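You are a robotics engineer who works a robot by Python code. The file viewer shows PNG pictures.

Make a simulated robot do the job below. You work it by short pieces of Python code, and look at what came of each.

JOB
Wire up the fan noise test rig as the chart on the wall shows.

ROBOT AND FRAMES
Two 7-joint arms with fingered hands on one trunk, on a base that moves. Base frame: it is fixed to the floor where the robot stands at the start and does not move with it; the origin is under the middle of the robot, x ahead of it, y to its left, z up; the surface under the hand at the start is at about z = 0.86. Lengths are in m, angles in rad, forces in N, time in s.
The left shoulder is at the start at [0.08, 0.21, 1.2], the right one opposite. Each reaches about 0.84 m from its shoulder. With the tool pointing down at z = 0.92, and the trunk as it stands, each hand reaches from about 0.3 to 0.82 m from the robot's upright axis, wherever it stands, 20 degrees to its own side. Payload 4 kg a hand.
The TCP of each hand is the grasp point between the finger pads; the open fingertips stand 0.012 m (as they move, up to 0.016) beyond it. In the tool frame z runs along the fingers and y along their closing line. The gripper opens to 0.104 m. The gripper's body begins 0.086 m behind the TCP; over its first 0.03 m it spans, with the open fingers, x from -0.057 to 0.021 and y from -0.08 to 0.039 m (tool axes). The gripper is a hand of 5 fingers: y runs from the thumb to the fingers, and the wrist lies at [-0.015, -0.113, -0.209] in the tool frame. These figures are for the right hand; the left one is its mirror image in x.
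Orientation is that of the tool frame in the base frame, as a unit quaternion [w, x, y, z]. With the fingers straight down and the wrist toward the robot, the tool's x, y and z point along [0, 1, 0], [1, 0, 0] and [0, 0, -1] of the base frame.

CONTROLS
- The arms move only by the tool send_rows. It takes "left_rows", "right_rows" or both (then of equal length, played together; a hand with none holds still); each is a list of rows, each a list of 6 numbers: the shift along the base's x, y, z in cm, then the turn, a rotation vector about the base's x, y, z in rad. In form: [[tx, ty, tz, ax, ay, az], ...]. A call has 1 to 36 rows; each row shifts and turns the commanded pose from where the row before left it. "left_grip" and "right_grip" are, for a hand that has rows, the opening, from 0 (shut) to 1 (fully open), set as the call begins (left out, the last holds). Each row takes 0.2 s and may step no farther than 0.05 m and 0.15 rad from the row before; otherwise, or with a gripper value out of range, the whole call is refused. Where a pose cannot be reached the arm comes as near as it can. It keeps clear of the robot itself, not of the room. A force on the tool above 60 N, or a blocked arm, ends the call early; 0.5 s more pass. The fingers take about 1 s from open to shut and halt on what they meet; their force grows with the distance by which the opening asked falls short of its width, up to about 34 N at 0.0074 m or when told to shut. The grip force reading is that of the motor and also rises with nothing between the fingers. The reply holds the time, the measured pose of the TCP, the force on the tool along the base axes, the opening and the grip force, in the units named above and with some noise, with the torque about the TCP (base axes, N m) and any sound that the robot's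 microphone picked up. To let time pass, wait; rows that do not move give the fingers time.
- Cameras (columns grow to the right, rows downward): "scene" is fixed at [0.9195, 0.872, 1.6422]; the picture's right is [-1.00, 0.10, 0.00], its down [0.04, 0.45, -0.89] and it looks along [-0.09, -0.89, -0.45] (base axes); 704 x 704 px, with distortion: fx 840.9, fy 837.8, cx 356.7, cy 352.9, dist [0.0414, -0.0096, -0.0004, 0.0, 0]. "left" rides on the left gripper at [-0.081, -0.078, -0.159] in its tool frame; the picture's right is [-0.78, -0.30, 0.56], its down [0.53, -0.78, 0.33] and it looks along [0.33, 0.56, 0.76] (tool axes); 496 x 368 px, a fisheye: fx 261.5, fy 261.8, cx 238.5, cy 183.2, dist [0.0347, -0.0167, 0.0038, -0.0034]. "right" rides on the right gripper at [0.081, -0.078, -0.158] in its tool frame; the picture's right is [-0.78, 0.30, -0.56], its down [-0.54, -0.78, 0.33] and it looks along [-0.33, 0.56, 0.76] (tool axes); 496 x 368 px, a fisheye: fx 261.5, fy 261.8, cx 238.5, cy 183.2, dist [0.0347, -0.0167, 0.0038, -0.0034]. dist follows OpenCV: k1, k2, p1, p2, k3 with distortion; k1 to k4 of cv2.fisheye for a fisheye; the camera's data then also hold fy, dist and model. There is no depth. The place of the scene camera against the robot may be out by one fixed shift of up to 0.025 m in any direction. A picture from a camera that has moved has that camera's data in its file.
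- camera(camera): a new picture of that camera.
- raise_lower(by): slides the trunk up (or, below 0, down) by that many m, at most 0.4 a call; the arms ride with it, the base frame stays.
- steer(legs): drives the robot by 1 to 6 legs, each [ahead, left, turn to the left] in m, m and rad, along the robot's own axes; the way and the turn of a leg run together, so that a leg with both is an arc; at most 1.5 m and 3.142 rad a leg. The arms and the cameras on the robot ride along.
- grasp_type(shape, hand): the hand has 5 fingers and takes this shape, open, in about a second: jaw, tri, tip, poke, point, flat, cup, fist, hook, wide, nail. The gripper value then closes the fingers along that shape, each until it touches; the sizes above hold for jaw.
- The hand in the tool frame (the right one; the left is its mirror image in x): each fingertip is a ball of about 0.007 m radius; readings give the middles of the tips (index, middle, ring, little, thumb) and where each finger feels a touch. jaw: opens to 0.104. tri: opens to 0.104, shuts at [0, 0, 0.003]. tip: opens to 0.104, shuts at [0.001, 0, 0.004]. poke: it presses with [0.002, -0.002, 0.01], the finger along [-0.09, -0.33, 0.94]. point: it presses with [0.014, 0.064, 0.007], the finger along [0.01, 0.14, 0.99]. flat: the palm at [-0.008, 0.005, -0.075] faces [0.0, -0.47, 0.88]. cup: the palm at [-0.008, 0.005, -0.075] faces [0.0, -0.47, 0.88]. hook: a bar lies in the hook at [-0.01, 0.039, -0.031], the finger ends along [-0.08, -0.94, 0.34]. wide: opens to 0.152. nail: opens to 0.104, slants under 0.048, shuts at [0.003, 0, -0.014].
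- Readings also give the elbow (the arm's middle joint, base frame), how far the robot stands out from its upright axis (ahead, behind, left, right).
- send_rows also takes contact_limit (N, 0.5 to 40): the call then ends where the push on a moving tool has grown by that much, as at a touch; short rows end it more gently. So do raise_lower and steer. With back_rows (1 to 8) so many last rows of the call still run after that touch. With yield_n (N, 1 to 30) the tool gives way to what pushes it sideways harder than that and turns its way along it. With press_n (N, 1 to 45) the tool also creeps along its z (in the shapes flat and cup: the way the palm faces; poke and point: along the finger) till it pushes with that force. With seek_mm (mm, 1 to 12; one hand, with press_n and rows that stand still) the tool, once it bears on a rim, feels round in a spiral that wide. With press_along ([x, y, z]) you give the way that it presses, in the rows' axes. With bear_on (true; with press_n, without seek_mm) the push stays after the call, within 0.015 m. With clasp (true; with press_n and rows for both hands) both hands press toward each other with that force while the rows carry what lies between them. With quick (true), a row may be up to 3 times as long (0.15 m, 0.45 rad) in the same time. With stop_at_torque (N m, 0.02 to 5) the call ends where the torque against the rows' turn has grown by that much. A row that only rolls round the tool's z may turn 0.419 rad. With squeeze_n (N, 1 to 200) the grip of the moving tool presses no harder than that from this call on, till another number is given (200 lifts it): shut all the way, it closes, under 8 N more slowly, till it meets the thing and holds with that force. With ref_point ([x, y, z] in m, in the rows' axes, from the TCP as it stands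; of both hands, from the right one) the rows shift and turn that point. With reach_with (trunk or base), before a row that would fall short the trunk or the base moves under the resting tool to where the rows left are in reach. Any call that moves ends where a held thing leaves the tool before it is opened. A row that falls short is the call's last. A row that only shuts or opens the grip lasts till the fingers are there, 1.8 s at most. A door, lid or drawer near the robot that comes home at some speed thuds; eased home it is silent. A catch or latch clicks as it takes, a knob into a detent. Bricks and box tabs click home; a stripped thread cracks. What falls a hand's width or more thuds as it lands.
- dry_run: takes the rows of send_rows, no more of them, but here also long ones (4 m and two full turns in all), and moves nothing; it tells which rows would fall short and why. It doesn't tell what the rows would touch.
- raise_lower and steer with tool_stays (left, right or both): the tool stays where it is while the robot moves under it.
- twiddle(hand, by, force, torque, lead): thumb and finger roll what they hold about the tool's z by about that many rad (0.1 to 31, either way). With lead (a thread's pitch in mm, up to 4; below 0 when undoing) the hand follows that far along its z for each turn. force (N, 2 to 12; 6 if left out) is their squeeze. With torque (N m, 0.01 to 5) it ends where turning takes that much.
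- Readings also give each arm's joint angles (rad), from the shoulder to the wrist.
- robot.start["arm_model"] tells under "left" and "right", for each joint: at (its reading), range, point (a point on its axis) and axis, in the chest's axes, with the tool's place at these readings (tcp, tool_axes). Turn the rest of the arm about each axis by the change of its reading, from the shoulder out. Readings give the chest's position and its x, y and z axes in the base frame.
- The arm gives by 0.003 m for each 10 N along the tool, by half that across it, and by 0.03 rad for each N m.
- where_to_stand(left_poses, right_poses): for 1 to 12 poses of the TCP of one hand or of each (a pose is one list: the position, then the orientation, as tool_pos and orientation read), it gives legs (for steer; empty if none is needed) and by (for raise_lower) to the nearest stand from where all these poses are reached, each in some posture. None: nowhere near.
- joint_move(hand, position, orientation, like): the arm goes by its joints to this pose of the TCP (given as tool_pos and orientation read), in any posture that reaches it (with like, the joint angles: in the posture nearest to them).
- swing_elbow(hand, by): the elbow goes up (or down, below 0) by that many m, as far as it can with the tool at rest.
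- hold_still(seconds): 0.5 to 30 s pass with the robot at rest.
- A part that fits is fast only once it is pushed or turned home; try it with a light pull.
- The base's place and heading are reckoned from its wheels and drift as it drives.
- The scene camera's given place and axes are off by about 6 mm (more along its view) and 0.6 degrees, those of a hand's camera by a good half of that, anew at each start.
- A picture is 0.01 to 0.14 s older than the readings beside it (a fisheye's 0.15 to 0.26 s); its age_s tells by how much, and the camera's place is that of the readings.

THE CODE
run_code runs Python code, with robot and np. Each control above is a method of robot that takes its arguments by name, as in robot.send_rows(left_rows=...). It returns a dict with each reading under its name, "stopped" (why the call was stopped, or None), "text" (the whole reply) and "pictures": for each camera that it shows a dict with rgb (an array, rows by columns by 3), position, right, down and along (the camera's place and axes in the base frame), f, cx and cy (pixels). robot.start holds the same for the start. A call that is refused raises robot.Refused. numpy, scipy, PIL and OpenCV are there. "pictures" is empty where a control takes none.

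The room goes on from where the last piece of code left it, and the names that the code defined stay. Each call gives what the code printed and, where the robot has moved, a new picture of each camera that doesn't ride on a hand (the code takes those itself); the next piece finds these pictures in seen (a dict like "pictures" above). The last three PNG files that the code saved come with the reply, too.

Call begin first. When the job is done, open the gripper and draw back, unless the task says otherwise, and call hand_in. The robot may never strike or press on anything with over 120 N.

Request:
begin()

```text
The code runs in /workdir/runs/start0.
time_s: 0.0
left_tool_pos: [0.4789, -0.0088, 1.1192]
left_orientation: [-0.002, 0.707, 0.707, 0.0]
left_contact_force: [-0.1, -0.1, -0.4]
left_moment: [0.0, -0.03, -0.01]
left_opening: 0.1035
left_grip_force: 0.1
left_shape: jaw
left_fingertips: [[-0.0058, 0.0575, 0.0032], [0.0117, 0.059, 0.0038], [0.0284, 0.0594, -0.0002], [0.0423, 0.0569, -0.0191], [0.0005, -0.0588, 0.0014]]
left_joint angles: [-1.007, 1.178, 0.496, 1.679, -0.916, -1.939, -0.058]
left_elbow: [0.2159, -0.0248, 1.0664]
right_tool_pos: [0.3605, -0.4828, 1.1248]
right_orientation: [-0.001, 0.707, 0.707, 0.001]
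right_contact_force: [-0.1, 0.6, 0.6]
right_moment: [-0.04, 0.03, -0.01]
right_opening: 0.1035
right_grip_force: 0.0
right_shape: jaw
right_fingertips: [[0.0065, 0.0586, 0.0029], [-0.0109, 0.0589, 0.0039], [-0.0277, 0.0584, 0.0002], [-0.043, 0.057, -0.0189], [0.0004, -0.0595, 0.0022]]
right_joint angles: [1.419, 1.171, -0.456, 1.742, 1.201, -2.012, -0.134]
right_elbow: [0.1158, -0.4808, 1.0659]
trunk travel left (down, up): [-0.575, 0.265]
robot x, y, heading: [0.003, -0.002, -0.001]
stands out: [0.555, 0.27, 0.297, 0.546]
chest position: [0.0028, -0.0028, 1.2004]
chest axes: [[1.0, 0.0, -0.002], [0.0, 1.0, 0.002], [0.002, -0.002, 1.0]]
at 0 s; pictures: scene
```

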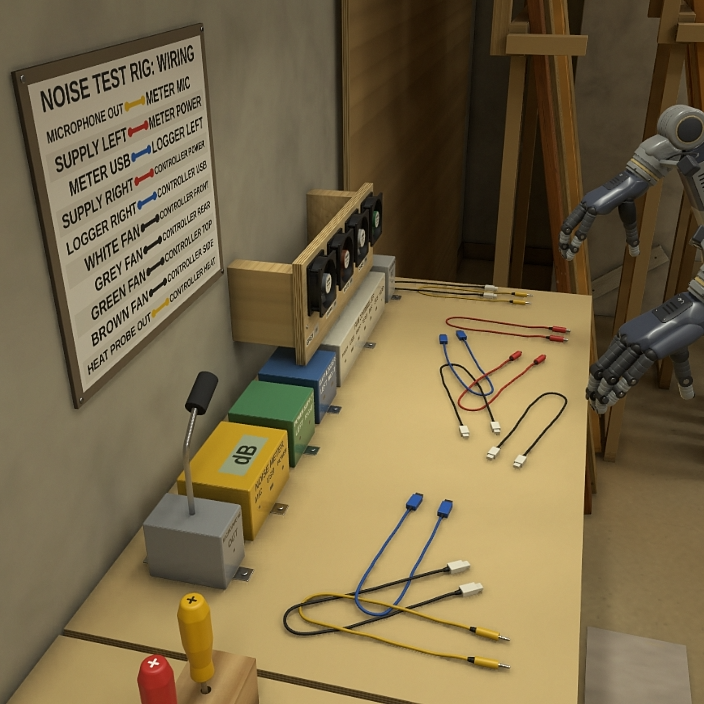

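```python
import numpy as np, cv2, json
from PIL import Image
print({k:(v if k not in('pictures','text') else '...') for k,v in robot.start.items()})
p=robot.start['pictures']['scene']
print({k:v for k,v in p.items() if k!='rgb'})
Image.fromarray(p['rgb']).resize((1408,1408),Image.LANCZOS).save('s.png')
for c in ['left','right']:
    r=robot.camera(camera=c)
    q=r['pictures'][c]
    print({k:v for k,v in q.items() if k!='rgb'})
    Image.fromarray(q['rgb']).resize((992,736),Image.LANCZOS).save(c+'.png')
print(r['text'])
```

```text
{'stopped': None, 'text': '...', 'time_s': 0.0, 'left_tool_pos': [0.4789, -0.0088, 1.1192], 'left_orientation': [-0.002, 0.707, 0.707, 0.0], 'left_contact_force': [-0.1, -0.1, -0.4], 'left_moment': [0.0, -0.03, -0.01], 'left_opening': 0.1035, 'left_grip_force': 0.1, 'left_shape': 'jaw', 'left_fingertips': [[-0.0058, 0.0575, 0.0032], [0.0117, 0.059, 0.0038], [0.0284, 0.0594, -0.0002], [0.0423, 0.0569, -0.0191], [0.0005, -0.0588, 0.0014]], 'left_joint angles': [-1.007, 1.178, 0.496, 1.679, -0.916, -1.939, -0.058], 'left_elbow': [0.2159, -0.0248, 1.0664], 'right_tool_pos': [0.3605, -0.4828, 1.1248], 'right_orientation': [-0.001, 0.707, 0.707, 0.001], 'right_contact_force': [-0.1, 0.6, 0.6], 'right_moment': [-0.04, 0.03, -0.01], 'right_opening': 0.1035, 'right_grip_force': 0.0, 'right_shape': 'jaw', 'right_fingertips': [[0.0065, 0.0586, 0.0029], [-0.0109, 0.0589, 0.0039], [-0.0277, 0.0584, 0.0002], [-0.043, 0.057, -0.0189], [0.0004, -0.0595, 0.0022]], 'right_joint angles': [1.419, 1.171, -0.456, 1.742, 1.201, -2.012, -0.134], 'right_elbow': [0.1158, -0.4808, 1.0659], 'trunk travel left (down, up)': [-0.575, 0.265], 'robot x, y, heading': [0.003, -0.002, -0.001], 'stands out': [0.555, 0.27, 0.297, 0.546], 'chest position': [0.0028, -0.0028, 1.2004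], 'chest axes': [[1.0, 0.0, -0.002], [0.0, 1.0, 0.002], [0.002, -0.002, 1.0]], 'pictures': '...', 'arm_model': {'left': {'at': [-1.00688, 1.1781, 0.49637, 1.67813, -0.91595, -1.93941, -0.05707], 'range': [[-1.8675, 1.8675], [-1.15192, 2.16421], [-2.56563, 2.56563], [0.03491, 2.56563], [-2.86234, 2.86234], [-2.00713, 2.00713], [-3.00197, 3.00197]], 'point': [[0.0775, 0.2125, 0.0698], [0.0776, 0.2124, -0.0002], [0.1222, 0.1421, -0.0344], [0.2144, -0.0215, -0.1305], [0.2537, -0.0006, -0.0431], [0.3606, 0.0108, 0.1302], [0.4029, 0.0106, 0.0744]], 'axis': [[-0.002, 0.002, 1.0], [-0.8452, -0.5345, -0.0006], [-0.4945, 0.7816, 0.3802], [-0.6466, -0.6231, 0.44], [-0.5245, -0.0556, -0.8496], [0.0455, -0.9983, 0.0373], [-0.6041, 0.0022, 0.7969]], 'slides': [False, False, False, False, False, False, False], 'tcp': [0.4747, -0.0048, -0.0787], 'tool_axes': [[-0.0001, 1.0, -0.0029], [1.0, 0.0001, 0.0029], [0.0029, -0.0029, -1.0]]}, 'right': {'at': [1.41948, 1.17112, -0.45553, 1.74166, 1.20061, -2.01324, -0.13456], 'range': [[-1.8675, 1.8675], [-1.15192, 2.16421], [-2.56563, 2.56563], [0.03491, 2.56563], [-2.86234, 2.86234], [-2.00713, 2.00713], [-3.00197, 3.00197]], 'point': [[0.0775, -0.2075, 0.0707], [0.0776, -0.2076, 0.0007], [0.0902, -0.2896, -0.0342], [0.1098, -0.4755, -0.132], [0.1491, -0.4679, -0.0425], [0.2419, -0.4921, 0.1375], [0.2842, -0.4923, 0.0818]], 'axis': [[0.002, -0.002, -1.0], [-0.9886, -0.1507, -0.0016], [0.1396, -0.9114, -0.3871], [-0.8628, -0.3038, 0.4041], [0.4551, -0.1186, 0.8825], [-0.1069, -0.9912, -0.078], [0.604, -0.0024, -0.797]], 'slides': [False, False, False, False, False, False, False], 'tcp': [0.356, -0.4778, -0.0714], 'tool_axes': [[0.0, 1.0, -0.003], [1.0, 0.0, 0.0028], [0.0028, -0.003, -1.0]]}}}
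{'position': array([0.9195, 0.872 , 1.6422]), 'right': array([-0.9952,  0.0982,  0.    ]), 'down': array([ 0.0446,  0.4523, -0.8907]), 'along': array([-0.0875, -0.8864, -0.4545]), 'f': 840.9, 'cx': 356.7, 'cy': 352.9, 'fy': 837.8, 'dist': array([ 0.0414, -0.0096, -0.0004,  0.    ,  0.    ]), 'model': 'radial', 'age_s': 0.078}
{'position': array([ 0.4023, -0.091 ,  1.2776]), 'right': array([-0.297 , -0.7752, -0.5575]), 'down': array([-0.7775,  0.5353, -0.3302]), 'along': array([ 0.5544,  0.3354, -0.7617]), 'f': 261.5, 'cx': 238.5, 'cy': 183.2, 'fy': 261.8, 'dist': array([ 0.0347, -0.0167,  0.0038, -0.0034]), 'model': 'fisheye', 'age_s': 0.193}
{'position': array([ 0.284 , -0.4003,  1.2839]), 'right': array([ 0.2959, -0.7766,  0.5563]), 'down': array([-0.7774, -0.5342, -0.3323]), 'along': array([ 0.5551, -0.3341, -0.7617]), 'f': 261.5, 'cx': 238.5, 'cy': 183.2, 'fy': 261.8, 'dist': array([ 0.0347, -0.0167,  0.0038, -0.0034]), 'model': 'fisheye', 'age_s': 0.236}
taken
at 0 s; pictures: s.png, left.png, right.png
```

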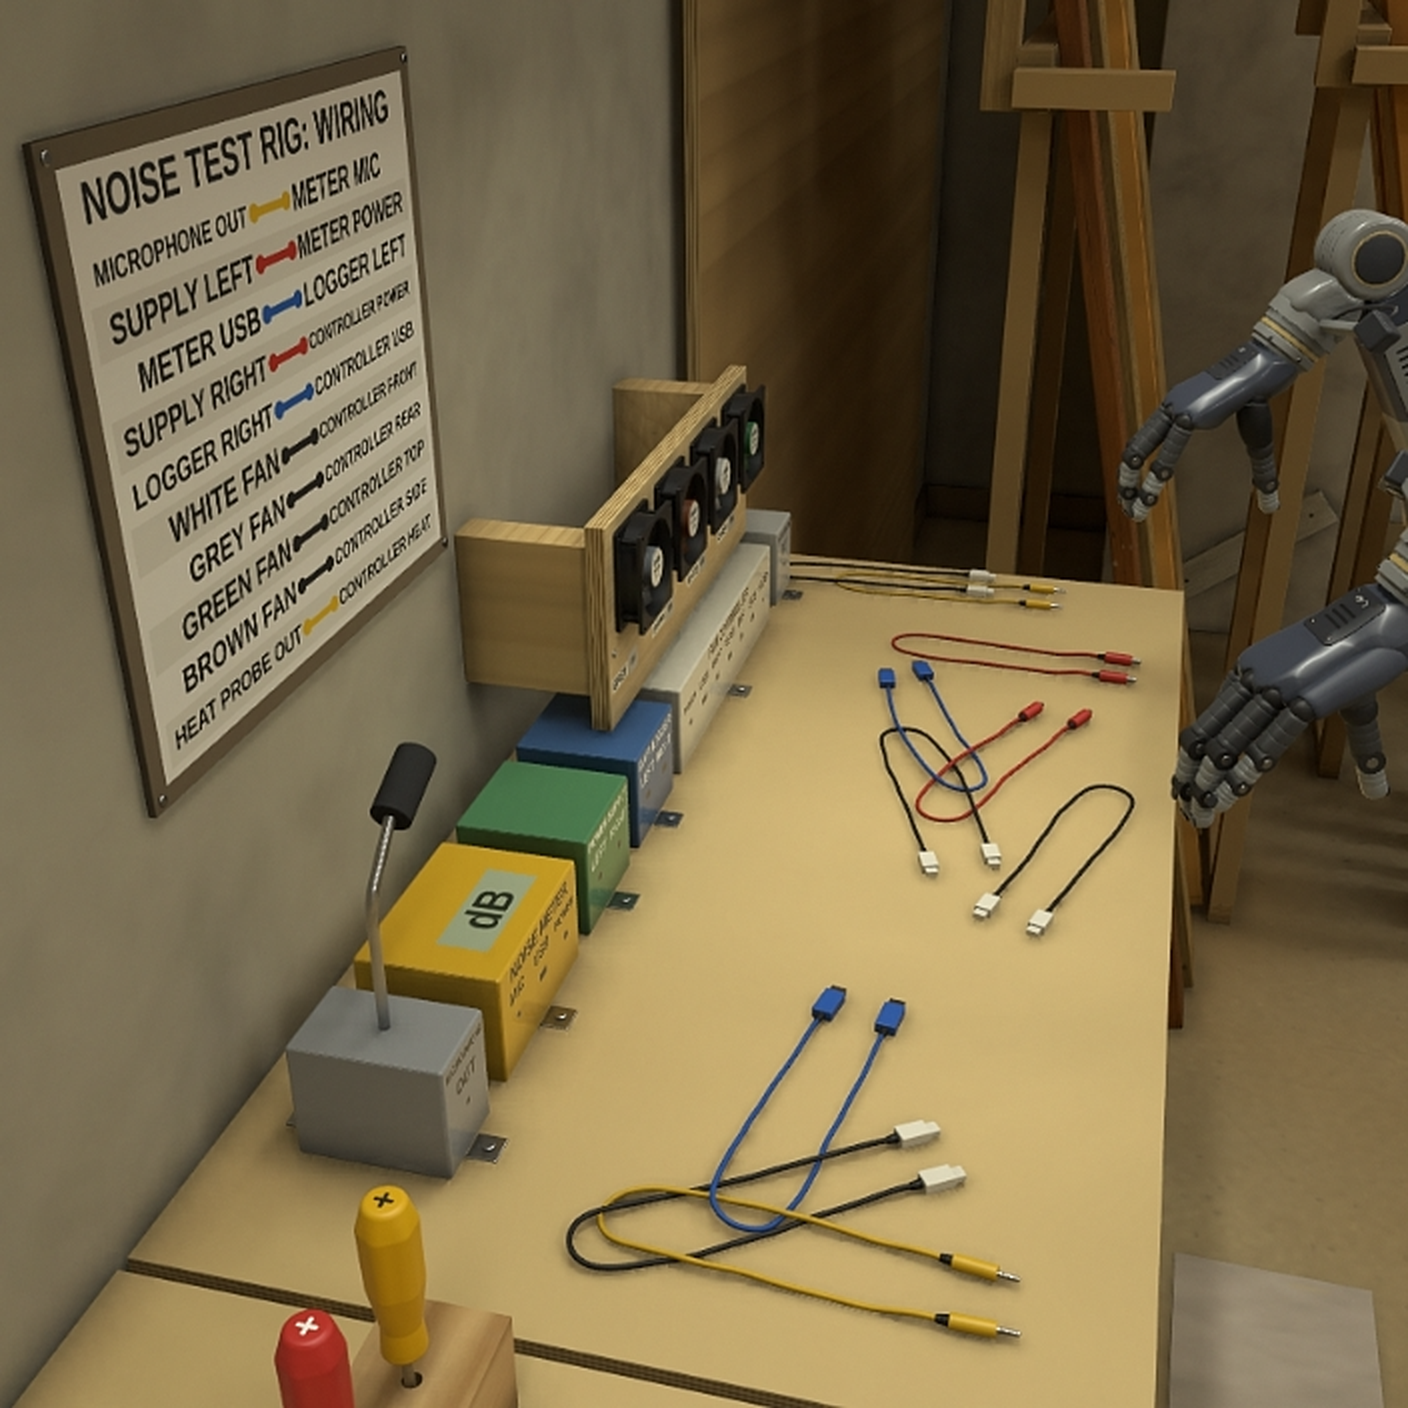

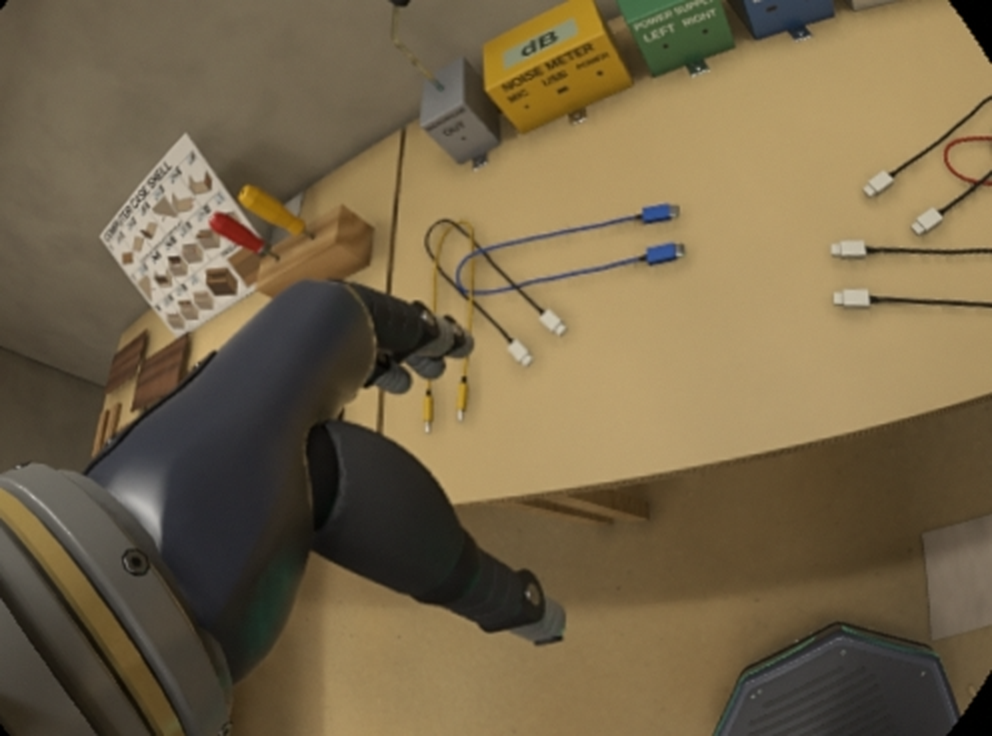

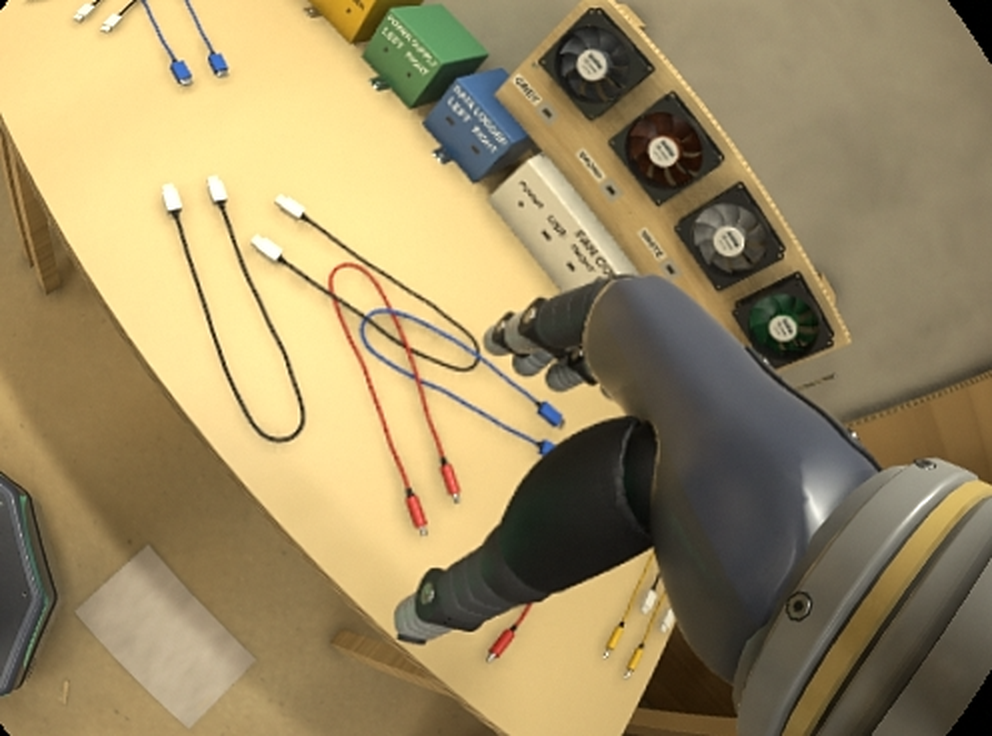

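```python
import time, os
print(os.getcwd())
lib = r'''
import numpy as np, cv2, time
from PIL import Image
from scipy.spatial.transform import Rotation as Rot
def camR(p): return np.array([p['right'],p['down'],p['along']]).T
def K_(p): return np.array([[p['f'],0,p['cx']],[0,p['fy'],p['cy']],[0,0,1.]])
def ray(p,uv):
    uv=np.array(uv,float).reshape(-1,1,2)
    if p['model']=='fisheye': n=cv2.fisheye.undistortPoints(uv,K_(p),np.array(p['dist'],float))
    else: n=cv2.undistortPoints(uv,K_(p),np.array(p['dist'],float))
    n=n.reshape(-1,2); d=np.c_[n,np.ones(len(n))]@camR(p).T
    return d/np.linalg.norm(d,axis=1,keepdims=True)
def proj(p,X):
    X=np.array(X,float).reshape(-1,3); c=(X-p['position'])@camR(p)
    if p['model']=='fisheye':
        r=np.hypot(c[:,0],c[:,1]); th=np.arctan2(r,c[:,2]); k=p['dist']
        td=th*(1+k[0]*th**2+k[1]*th**4+k[2]*th**6+k[3]*th**8)
        s=td/np.maximum(r,1e-12)
        return np.c_[p['f']*c[:,0]*s+p['cx'],p['fy']*c[:,1]*s+p['cy']]
    uv,_=cv2.projectPoints(c,np.zeros(3),np.zeros(3),K_(p),np.array(p['dist'],float)); return uv.reshape(-1,2)
def hit(p,uv,ax=2,val=0.86):
    d=ray(p,uv); t=(val-p['position'][ax])/d[:,ax]; return p['position']+d*t[:,None]
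def tri(obs):
    A=np.zeros((3,3)); b=np.zeros(3)
    for p,uv in obs:
        d=ray(p,uv)[0]; M=np.eye(3)-np.outer(d,d); A+=M; b+=M@p['position']
    X=np.linalg.solve(A,b)
    return X,[np.round(proj(p,X)[0]-uv,1) for p,uv in obs]
def ortho(p,origin,ex,ey,w,h,res):
    # image of the plane origin+u*ex+v*ey, u in [0,w], v in [0,h]
    u=(np.arange(int(round(w/res))))*res; v=(np.arange(int(round(h/res))))*res
    U,V=np.meshgrid(u,v); X=np.array(origin)+U[...,None]*np.array(ex)+V[...,None]*np.array(ey)
    uv=proj(p,X.reshape(-1,3)).reshape(U.shape+(2,)).astype(np.float32)
    return cv2.remap(p['rgb'],uv[...,0],uv[...,1],cv2.INTER_CUBIC)
def q2R(q): return Rot.from_quat([q[1],q[2],q[3],q[0]]).as_matrix()
def R2q(R):
    q=Rot.from_matrix(R).as_quat(); return [float(q[3]),float(q[0]),float(q[1]),float(q[2])]
def save(img,name,s=1):
    im=Image.fromarray(np.ascontiguousarray(img))
    if s!=1: im=im.resize((int(im.width*s),int(im.height*s)),Image.LANCZOS)
    im.save(name)
'''
open('lib.py','w').write(lib); exec(lib)
np.set_printoptions(precision=4,suppress=True,linewidth=160)
S0=robot.start['pictures']['scene']
L0=robot.camera(camera='left')['pictures']['left']; R0=robot.camera(camera='right')['pictures']['right']
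def top(p,x0,x1,y0,y1,z=0.86,res=0.001,grid=0.05):
    im=ortho(p,[x1,y1,z],[0,-1,0],[-1,0,0],y1-y0,x1-x0,res).copy()
    if grid:
        for y in np.arange(np.ceil(y0/grid)*grid,y1,grid):
            u=int(round((y1-y)/res)); cv2.line(im,(u,0),(u,8),(255,0,255),1); cv2.putText(im,'%.2f'%y,(u-15,20),0,0.35,(255,0,255),1)
        for x in np.arange(np.ceil(x0/grid)*grid,x1,grid):
            v=int(round((x1-x)/res)); cv2.line(im,(0,v),(8,v),(255,0,255),1); cv2.putText(im,'%.2f'%x,(10,v+4),0,0.35,(255,0,255),1)
    return im
save(top(S0,0.4,1.15,-1.0,0.5),'a.png')
save(top(L0,0.4,1.15,-1.0,0.5),'b.png')
save(top(R0,0.4,1.15,-1.0,0.5),'c.png')
```

```text
/workdir/runs/start0
at 0 s; pictures: a.png, b.png, c.png
```

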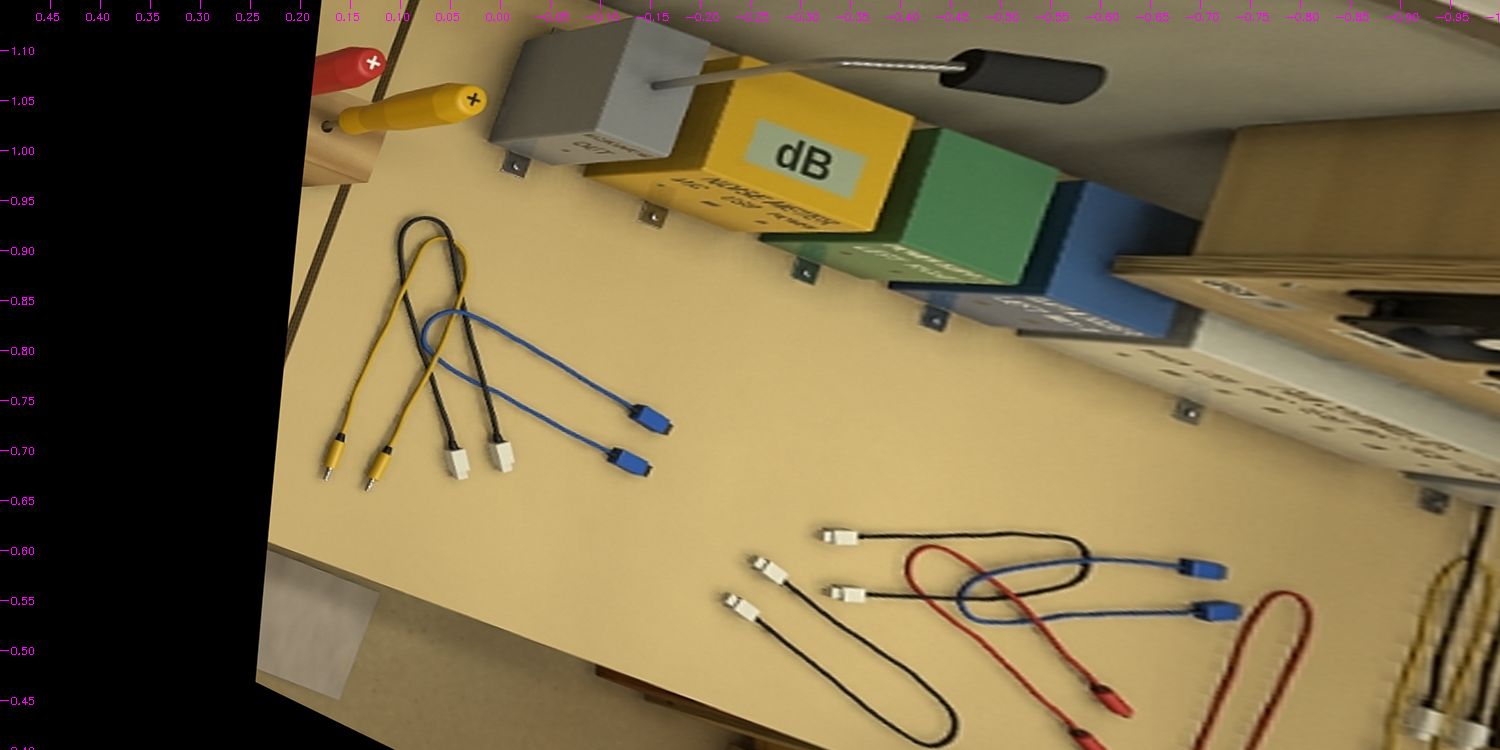

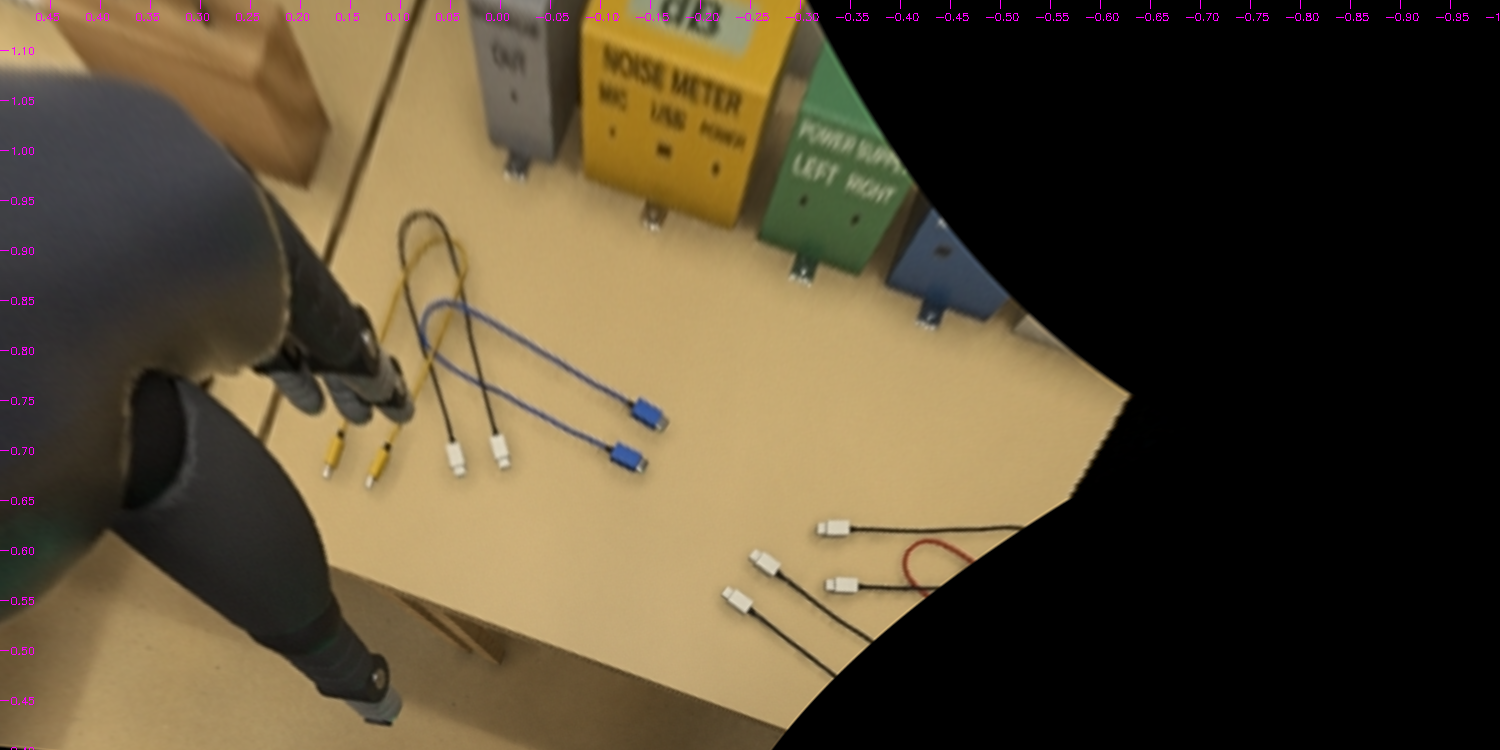

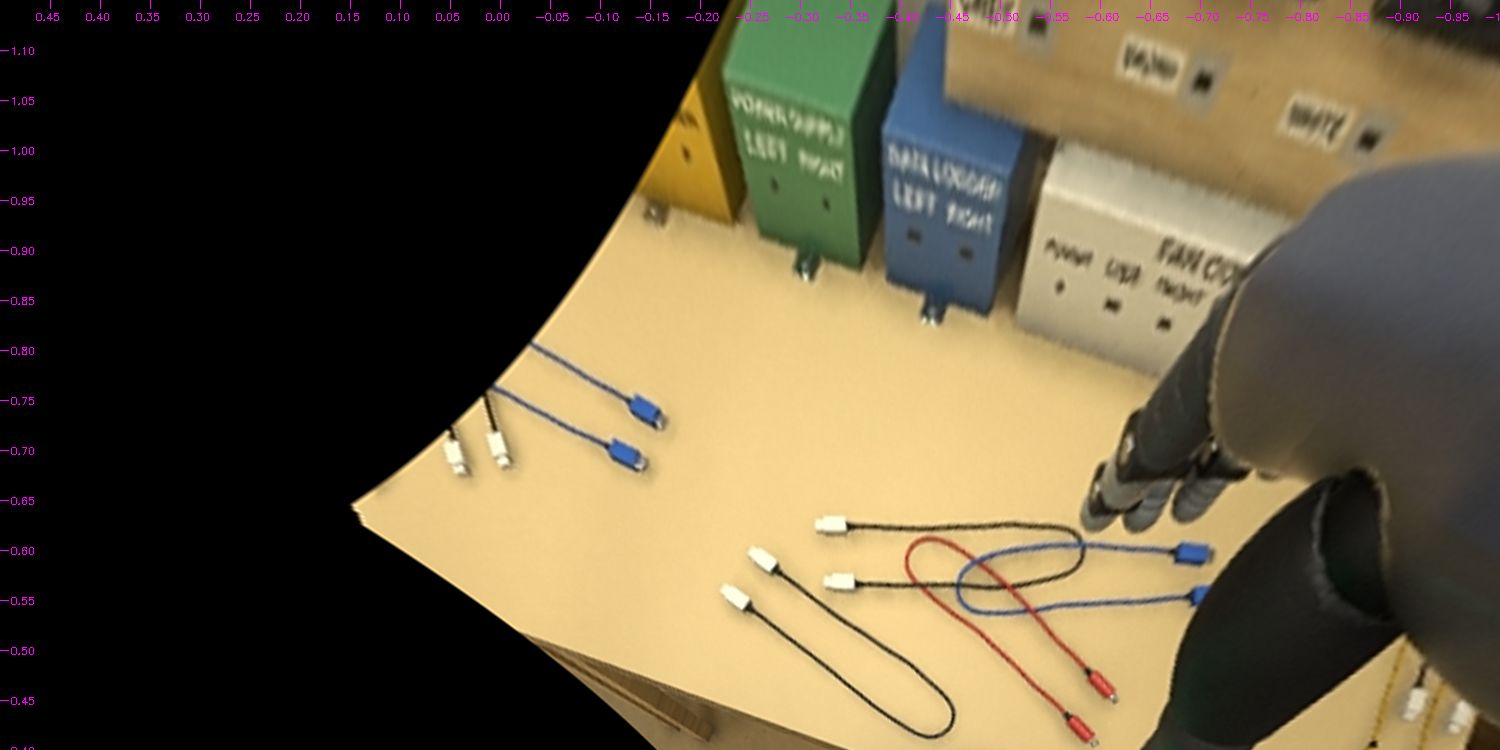

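```python
lib2 = r'''
AM=robot.start['arm_model']
ST={'r':robot.start}
def upd(r):
    if 'left_tool_pos' in r: ST['r']=r
    return r
def pose(h,r=None):
    r=r or ST['r']; return np.array(r[h+'_tool_pos']),q2R(r[h+'_orientation'])
def joints(h): return np.array(ST['r'][h+'_joint angles'])
def chest(r=None):
    r=r or ST['r']; A=np.array(r['chest axes']).T; U,_,Vt=np.linalg.svd(A); return np.array(r['chest position']),U@Vt
def rodr(ax,a):
    K=np.array([[0,-ax[2],ax[1]],[ax[2],0,-ax[0]],[-ax[1],ax[0],0]]); return np.eye(3)+np.sin(a)*K+(1-np.cos(a))*K@K
_M={}
for h in AM:
    m=AM[h]; ax=np.array(m['axis']); ax/=np.linalg.norm(ax,axis=1,keepdims=True)
    U,_,Vt=np.linalg.svd(np.array(m['tool_axes']).T)
    _M[h]=(np.array(m['at']),np.array(m['range']),np.array(m['point']),ax,np.array(m['tcp']),U@Vt)
def fk(h,q,full=False):
    at,rg,P,A,tcp,TR=_M[h]; R=np.eye(3); t=np.zeros(3); ps=[];axs=[]
    for i in range(7):
        ps.append(R@P[i]+t); axs.append(R@A[i])
        Ri=rodr(A[i],q[i]-at[i]); t=t+R@(P[i]-Ri@P[i]); R=R@Ri
    if full: return R@tcp+t,R@TR,np.array(ps),np.array(axs)
    return R@tcp+t,R@TR
def ik(h,p,R,q0,iters=80,marg=0.03,center=0.0):
    at,rg,*_=_M[h]; q=np.array(q0,float); mid=rg.mean(1); half=(rg[:,1]-rg[:,0])/2
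    for it in range(iters):
        pp,RR,ps,axs=fk(h,q,True)
        e=np.r_[p-pp,0.3*cv2.Rodrigues(R@RR.T)[0].ravel()]
        if np.linalg.norm(e)<2e-4 and (center==0 or it>iters//2): break
        J=np.r_[np.cross(axs,pp-ps).T,0.3*axs.T]
        Jp=J.T@np.linalg.inv(J@J.T+4e-4*np.eye(6))
        dq=Jp@e
        if center and it<iters//2:
            g=-((q-mid)/half)**5*center; dq+=(np.eye(7)-Jp@J)@g
        n=np.abs(dq).max()
        if n>0.4: dq*=0.4/n
        q=np.clip(q+dq,rg[:,0]+marg,rg[:,1]-marg)
    pp,RR=fk(h,q); e=np.r_[p-pp,0.3*cv2.Rodrigues(R@RR.T)[0].ravel()]
    return q,np.linalg.norm(e)
def margin(h,q):
    rg=_M[h][1]; return np.minimum(q-rg[:,0],rg[:,1]-q).min()
def show(r=None,hs=('left','right')):
    r=r or ST['r']
    print('t',r['time_s'],'stopped',r['stopped'],'base',r['robot x, y, heading'],'chest z',r['chest position'][2])
    for h in hs:
        print(' ',h,r[h+'_tool_pos'],r[h+'_orientation'],'F',r[h+'_contact_force'],'M',r[h+'_moment'],'op',r[h+'_opening'],'gf',r[h+'_grip_force'],'q',r[h+'_joint angles'])
def cam(c):
    r=robot.camera(camera=c); return r['pictures'][c]
'''
open('lib2.py','w').write(lib2); exec(lib2)
print(list(robot.camera(camera='right').keys()))
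for sh in ['tri','tip','nail']:
    r=upd(robot.grasp_type(shape=sh,hand='right')); print(sh,r['right_fingertips'],r['right_opening'])
    ims=[]
    for g in [0.3,0.15,0.0]:
        r=upd(robot.send_rows(right_rows=[[0]*6]*3,right_grip=g)); print('  ',g,r['right_fingertips'],r['right_opening'],r['right_grip_force'])
        if g==0.15:
            a=cam('right')['rgb']; s=cam('scene')['rgb'][120:304,520:704]
            save(np.hstack([cv2.resize(a,(992,736)),cv2.resize(s,(736,736),interpolation=cv2.INTER_CUBIC)]),sh+'.png')
print(r['text'])
```

```text
['stopped', 'text', 'taken', 'pictures']
tri [[0.0082, 0.0581, 0.0034], [-0.0091, 0.059, 0.0037], [-0.0245, -0.0081, -0.0508], [-0.0355, -0.0098, -0.0553], [0.0004, -0.0595, 0.0022]] 0.102
   0.3 [[0.008, 0.0227, 0.0032], [-0.0091, 0.0219, 0.0043], [-0.024, -0.0074, -0.0549], [-0.0363, -0.0083, -0.061], [0.0, -0.025, 0.0027]] 0.0313 0.1
   0.15 [[0.0088, 0.0155, 0.0042], [-0.0085, 0.0155, 0.0028], [-0.024, -0.0074, -0.0549], [-0.0359, -0.0079, -0.0622], [-0.0001, -0.0157, 0.0035]] 0.0157 0.1
   0.0 [[0.0089, 0.001, 0.0029], [-0.009, -0.0003, 0.0018], [-0.0242, -0.0069, -0.0598], [-0.0366, -0.0071, -0.0663], [0.0, 0.0009, 0.0]] 0.0 33.3
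tip [[0.0014, 0.0568, 0.0031], [-0.0093, -0.0038, -0.0462], [-0.0252, -0.0068, -0.0558], [-0.0357, -0.008, -0.0637], [0.0002, -0.0526, 0.0038]] 0.0938
   0.3 [[0.0001, 0.0219, 0.0037], [-0.0083, -0.0045, -0.0482], [-0.0246, -0.0067, -0.0551], [-0.036, -0.0082, -0.0621], [-0.0001, -0.0235, 0.003]] 0.0335 0.1
   0.15 [[0.0017, 0.0145, 0.0043], [-0.0088, -0.004, -0.0473], [-0.0247, -0.0068, -0.0549], [-0.036, -0.0082, -0.0621], [0.0004, -0.0167, 0.0031]] 0.0158 0.0
   0.0 [[0.0066, -0.0152, -0.0056], [-0.0087, -0.0023, -0.052], [-0.0254, -0.0074, -0.0599], [-0.0359, -0.0072, -0.0663], [-0.006, 0.0098, -0.0046]] 0.0 33.7
nail [[0.0002, 0.0526, 0.0056], [-0.0098, -0.0028, -0.0476], [-0.0236, -0.0079, -0.0568], [-0.0355, -0.0096, -0.0628], [-0.0005, -0.0549, 0.0031]] 0.0946
   0.3 [[0.002, 0.0223, -0.0137], [-0.0092, -0.0027, -0.0479], [-0.0244, -0.0073, -0.0549], [-0.0366, -0.008, -0.063], [0.0026, -0.0225, -0.0153]] 0.0301 0.1
   0.15 [[0.003, 0.0149, -0.0138], [-0.0093, -0.0039, -0.0485], [-0.0254, -0.0076, -0.0558], [-0.0366, -0.008, -0.063], [0.0029, -0.0142, -0.0161]] 0.0159 0.0
   0.0 [[0.0049, 0.0027, -0.0137], [-0.0092, -0.0044, -0.0519], [-0.025, -0.0067, -0.0598], [-0.0359, -0.0083, -0.0654], [0.0023, -0.0054, -0.0161]] 0.0 34.2
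time_s: 19.6
left_tool_pos: [0.4792, -0.0089, 1.1196]
left_orientation: [-0.002, 0.707, 0.707, 0.0]
left_contact_force: [0.3, -0.2, 0.4]
left_mean force: [0.03, -0.12, -0.14]
left_moment: [0.01, 0.0, -0.01]
left_opening: 0.1035
left_grip_force: 0.0
left_shape: jaw
left_fingertips: [[-0.0058, 0.0575, 0.0032], [0.0117, 0.059, 0.0038], [0.0284, 0.0594, -0.0002], [0.0423, 0.0569, -0.0191], [0.0005, -0.0588, 0.0014]]
left_joint angles: [-1.005, 1.18, 0.496, 1.676, -0.916, -1.941, -0.058]
left_elbow: [0.2159, -0.022, 1.0716]
right_tool_pos: [0.3581, -0.481, 1.1272]
right_orientation: [-0.001, 0.707, 0.707, 0.001]
right_contact_force: [0.0, 0.3, -0.6]
right_mean force: [0.16, 0.06, 0.22]
right_moment: [0.0, -0.01, -0.01]
right_opening: 0.0
right_grip_force: 34.2
right_shape: nail
right_fingertips: [[0.0049, 0.0027, -0.0137], [-0.0092, -0.0044, -0.0519], [-0.025, -0.0067, -0.0598], [-0.0359, -0.0083, -0.0654], [0.0023, -0.0054, -0.0161]]
right_joint angles: [1.421, 1.173, -0.452, 1.744, 1.204, -2.019, -0.131]
right_elbow: [0.1158, -0.4808, 1.0659]
right joints allow a turn about the tool's z of: [1.396, -1.571]
trunk travel left (down, up): [-0.575, 0.265]
robot x, y, heading: [0.003, -0.002, -0.001]
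stands out: [0.556, 0.27, 0.297, 0.546]
chest position: [0.0027, -0.0028, 1.2004]
chest axes: [[1.0, 0.0, -0.0019], [0.0, 1.0, 0.002], [0.0019, -0.002, 1.0]]
at 20 s; pictures: scene, tri.png, tip.png, nail.png
```

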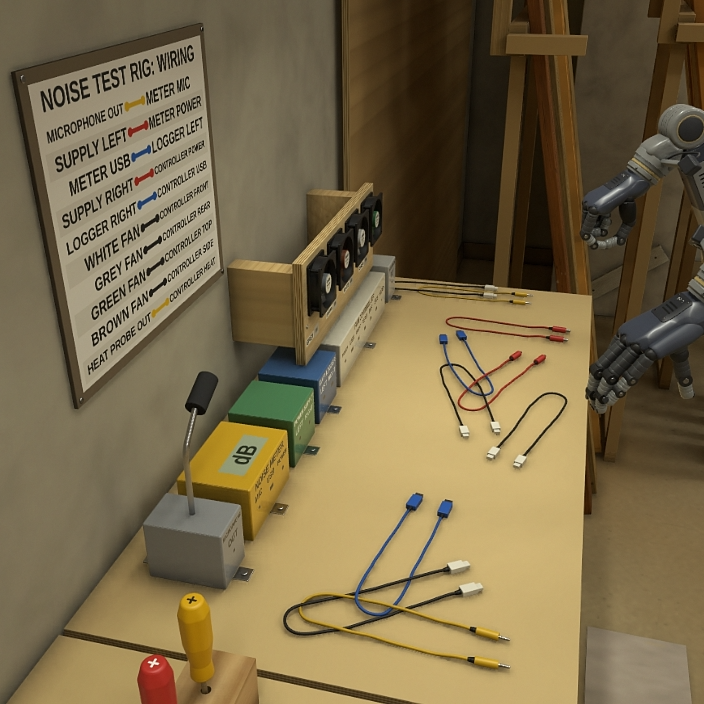

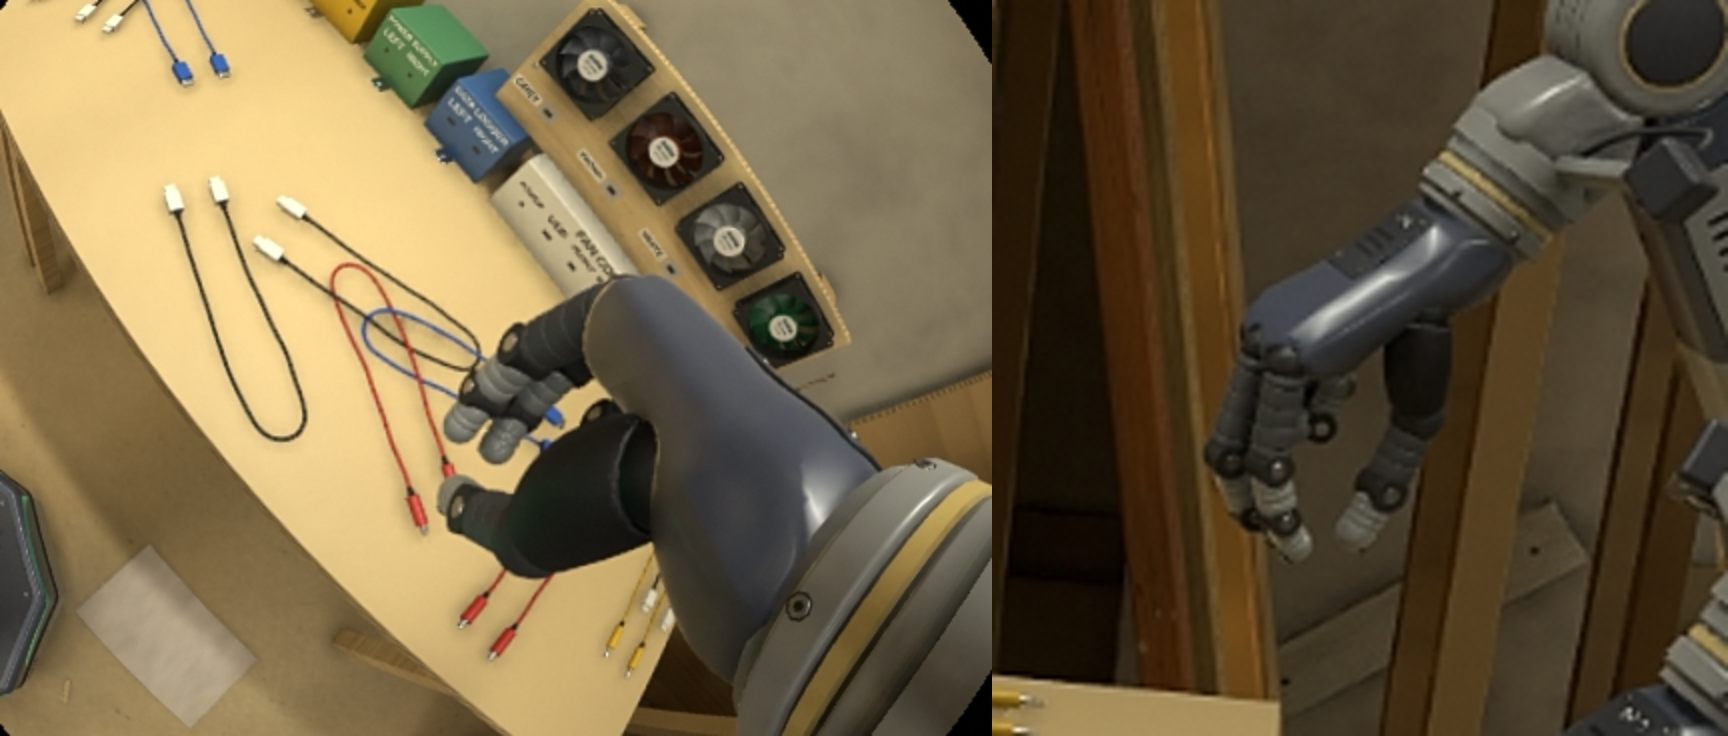

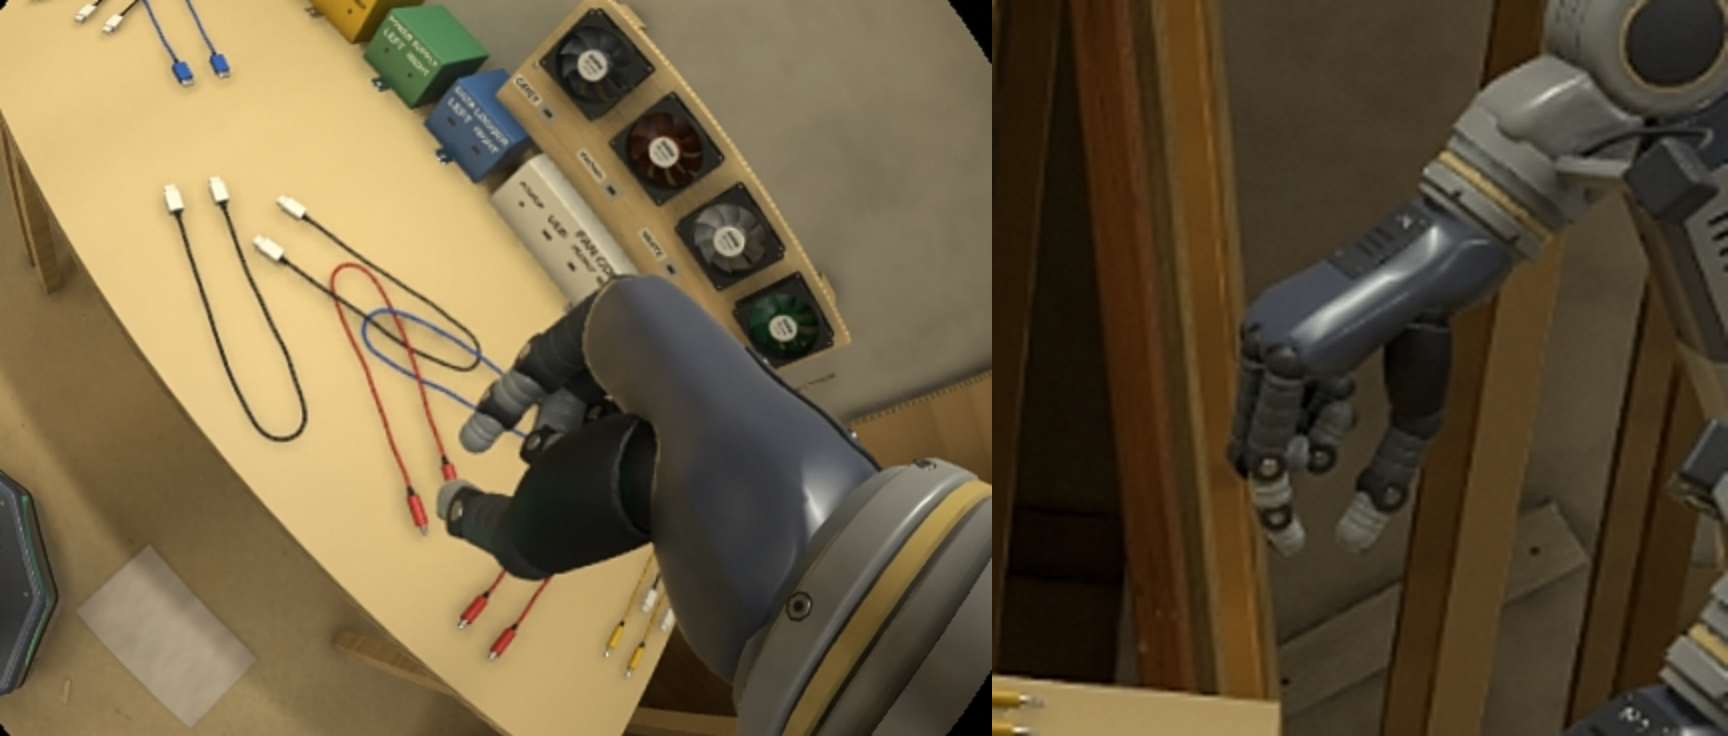

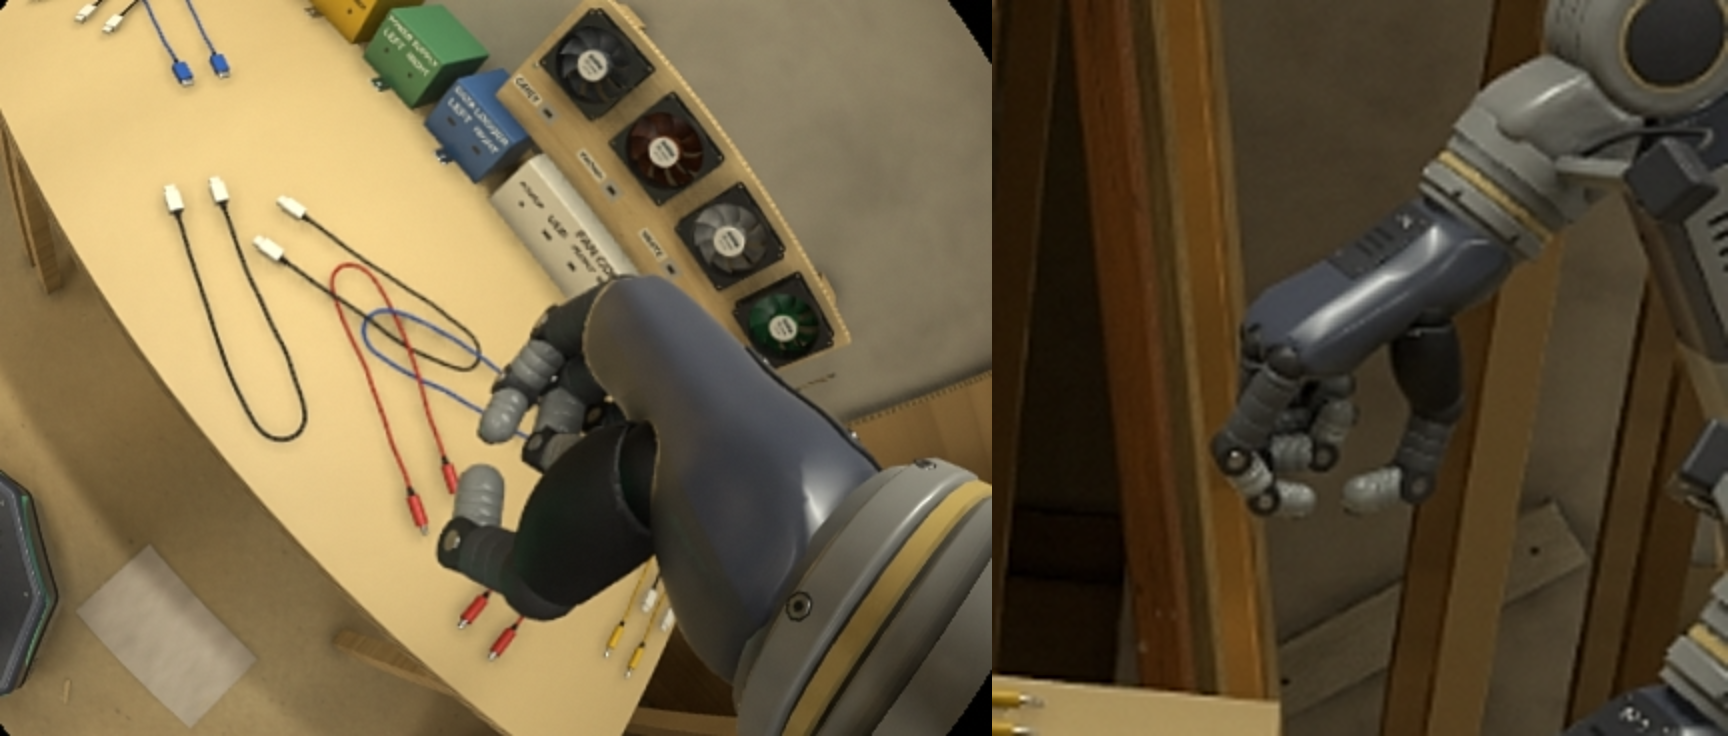

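```python
r=upd(robot.grasp_type(shape='tri',hand='right')); r=upd(robot.grasp_type(shape='tri',hand='left'))
lib3=r'''
UP=np.array([0,0,1.])
def gripR(h,yaw,th,s=1):
    d=np.array([np.cos(yaw),np.sin(yaw),0]); z=np.sin(th)*d-np.cos(th)*UP; i=s*(np.cos(th)*d+np.sin(th)*UP)
    x=i if h=='right' else -i
    return np.array([x,np.cross(z,x),z]).T
_rng=np.random.default_rng(0)
def iks(h,p,R,n=8,seeds=()):
    rg=_M[h][1]; out=[]
    for q0 in list(seeds)+[_M[h][0]]+[_rng.uniform(rg[:,0]*0.8,rg[:,1]*0.8) for _ in range(n)]:
        q,e=ik(h,p,R,q0,iters=70,center=0.15)
        if e<1e-3: out.append((margin(h,q),q))
    out.sort(key=lambda t:-t[0]); return out
'''
open('lib3.py','w').write(lib3); exec(lib3)
t=time.time()
for s in (1,-1):
  for th in (0,30,45):
    line=''
    for yaw in range(-180,180,30):
        o=iks('right',np.array([0.5,-0.15,0.87-1.35]),gripR('right',np.radians(yaw),np.radians(th),s),n=4)
        line+=' %4d:%s'%(yaw,'%.2f'%o[0][0] if o else '----')
    print(s,th,line)
print('insertion')
for s in (1,-1):
  for th in (30,45):
   for cz in (1.15,1.3):
    line=''
    for y in (-0.5,-0.35,-0.2,-0.05,0.1,0.25):
        o=iks('right',np.array([0.74,y,0.90-cz]),gripR('right',0,np.radians(th),s),n=4)
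        line+=' %.2f:%s'%(y,'%.2f'%o[0][0] if o else '----')
    print(s,th,cz,line)
print(time.time()-t)
```

```text
1 0  -180:0.71 -150:0.50 -120:0.15  -90:----  -60:0.14  -30:0.54    0:0.64   30:0.73   60:0.86   90:1.04  120:0.92  150:0.97
1 30  -180:---- -150:---- -120:----  -90:----  -60:0.12  -30:0.75    0:0.70   30:0.41   60:1.04   90:1.07  120:0.91  150:0.50
1 45  -180:---- -150:---- -120:----  -90:----  -60:----  -30:0.53    0:0.56   30:0.57   60:1.04   90:0.85  120:0.69  150:----
-1 0  -180:0.70 -150:0.68 -120:0.29  -90:1.05  -60:0.92  -30:0.93    0:0.84   30:0.50   60:0.15   90:----  120:0.14  150:0.33
-1 30  -180:---- -150:0.33 -120:0.78  -90:0.65  -60:0.96  -30:0.76    0:0.84   30:0.64   60:0.35   90:----  120:----  150:----
-1 45  -180:---- -150:---- -120:0.59  -90:0.81  -60:0.88  -30:0.94    0:0.65   30:0.54   60:0.23   90:----  120:----  150:----
insertion
1 30 1.15  -0.50:0.38 -0.35:0.66 -0.20:0.55 -0.05:---- 0.10:---- 0.25:----
1 30 1.3  -0.50:---- -0.35:0.21 -0.20:---- -0.05:---- 0.10:---- 0.25:----
1 45 1.15  -0.50:0.69 -0.35:0.90 -0.20:0.81 -0.05:0.32 0.10:---- 0.25:----
1 45 1.3  -0.50:0.10 -0.35:0.49 -0.20:0.35 -0.05:---- 0.10:---- 0.25:----
-1 30 1.15  -0.50:---- -0.35:---- -0.20:0.32 -0.05:0.42 0.10:---- 0.25:----
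-1 30 1.3  -0.50:---- -0.35:---- -0.20:---- -0.05:---- 0.10:---- 0.25:----
-1 45 1.15  -0.50:---- -0.35:0.20 -0.20:0.72 -0.05:0.78 0.10:0.51 0.25:----
-1 45 1.3  -0.50:---- -0.35:---- -0.20:0.26 -0.05:0.37 0.10:---- 0.25:----
13.495508432388306
at 22 s; pictures: scene
```

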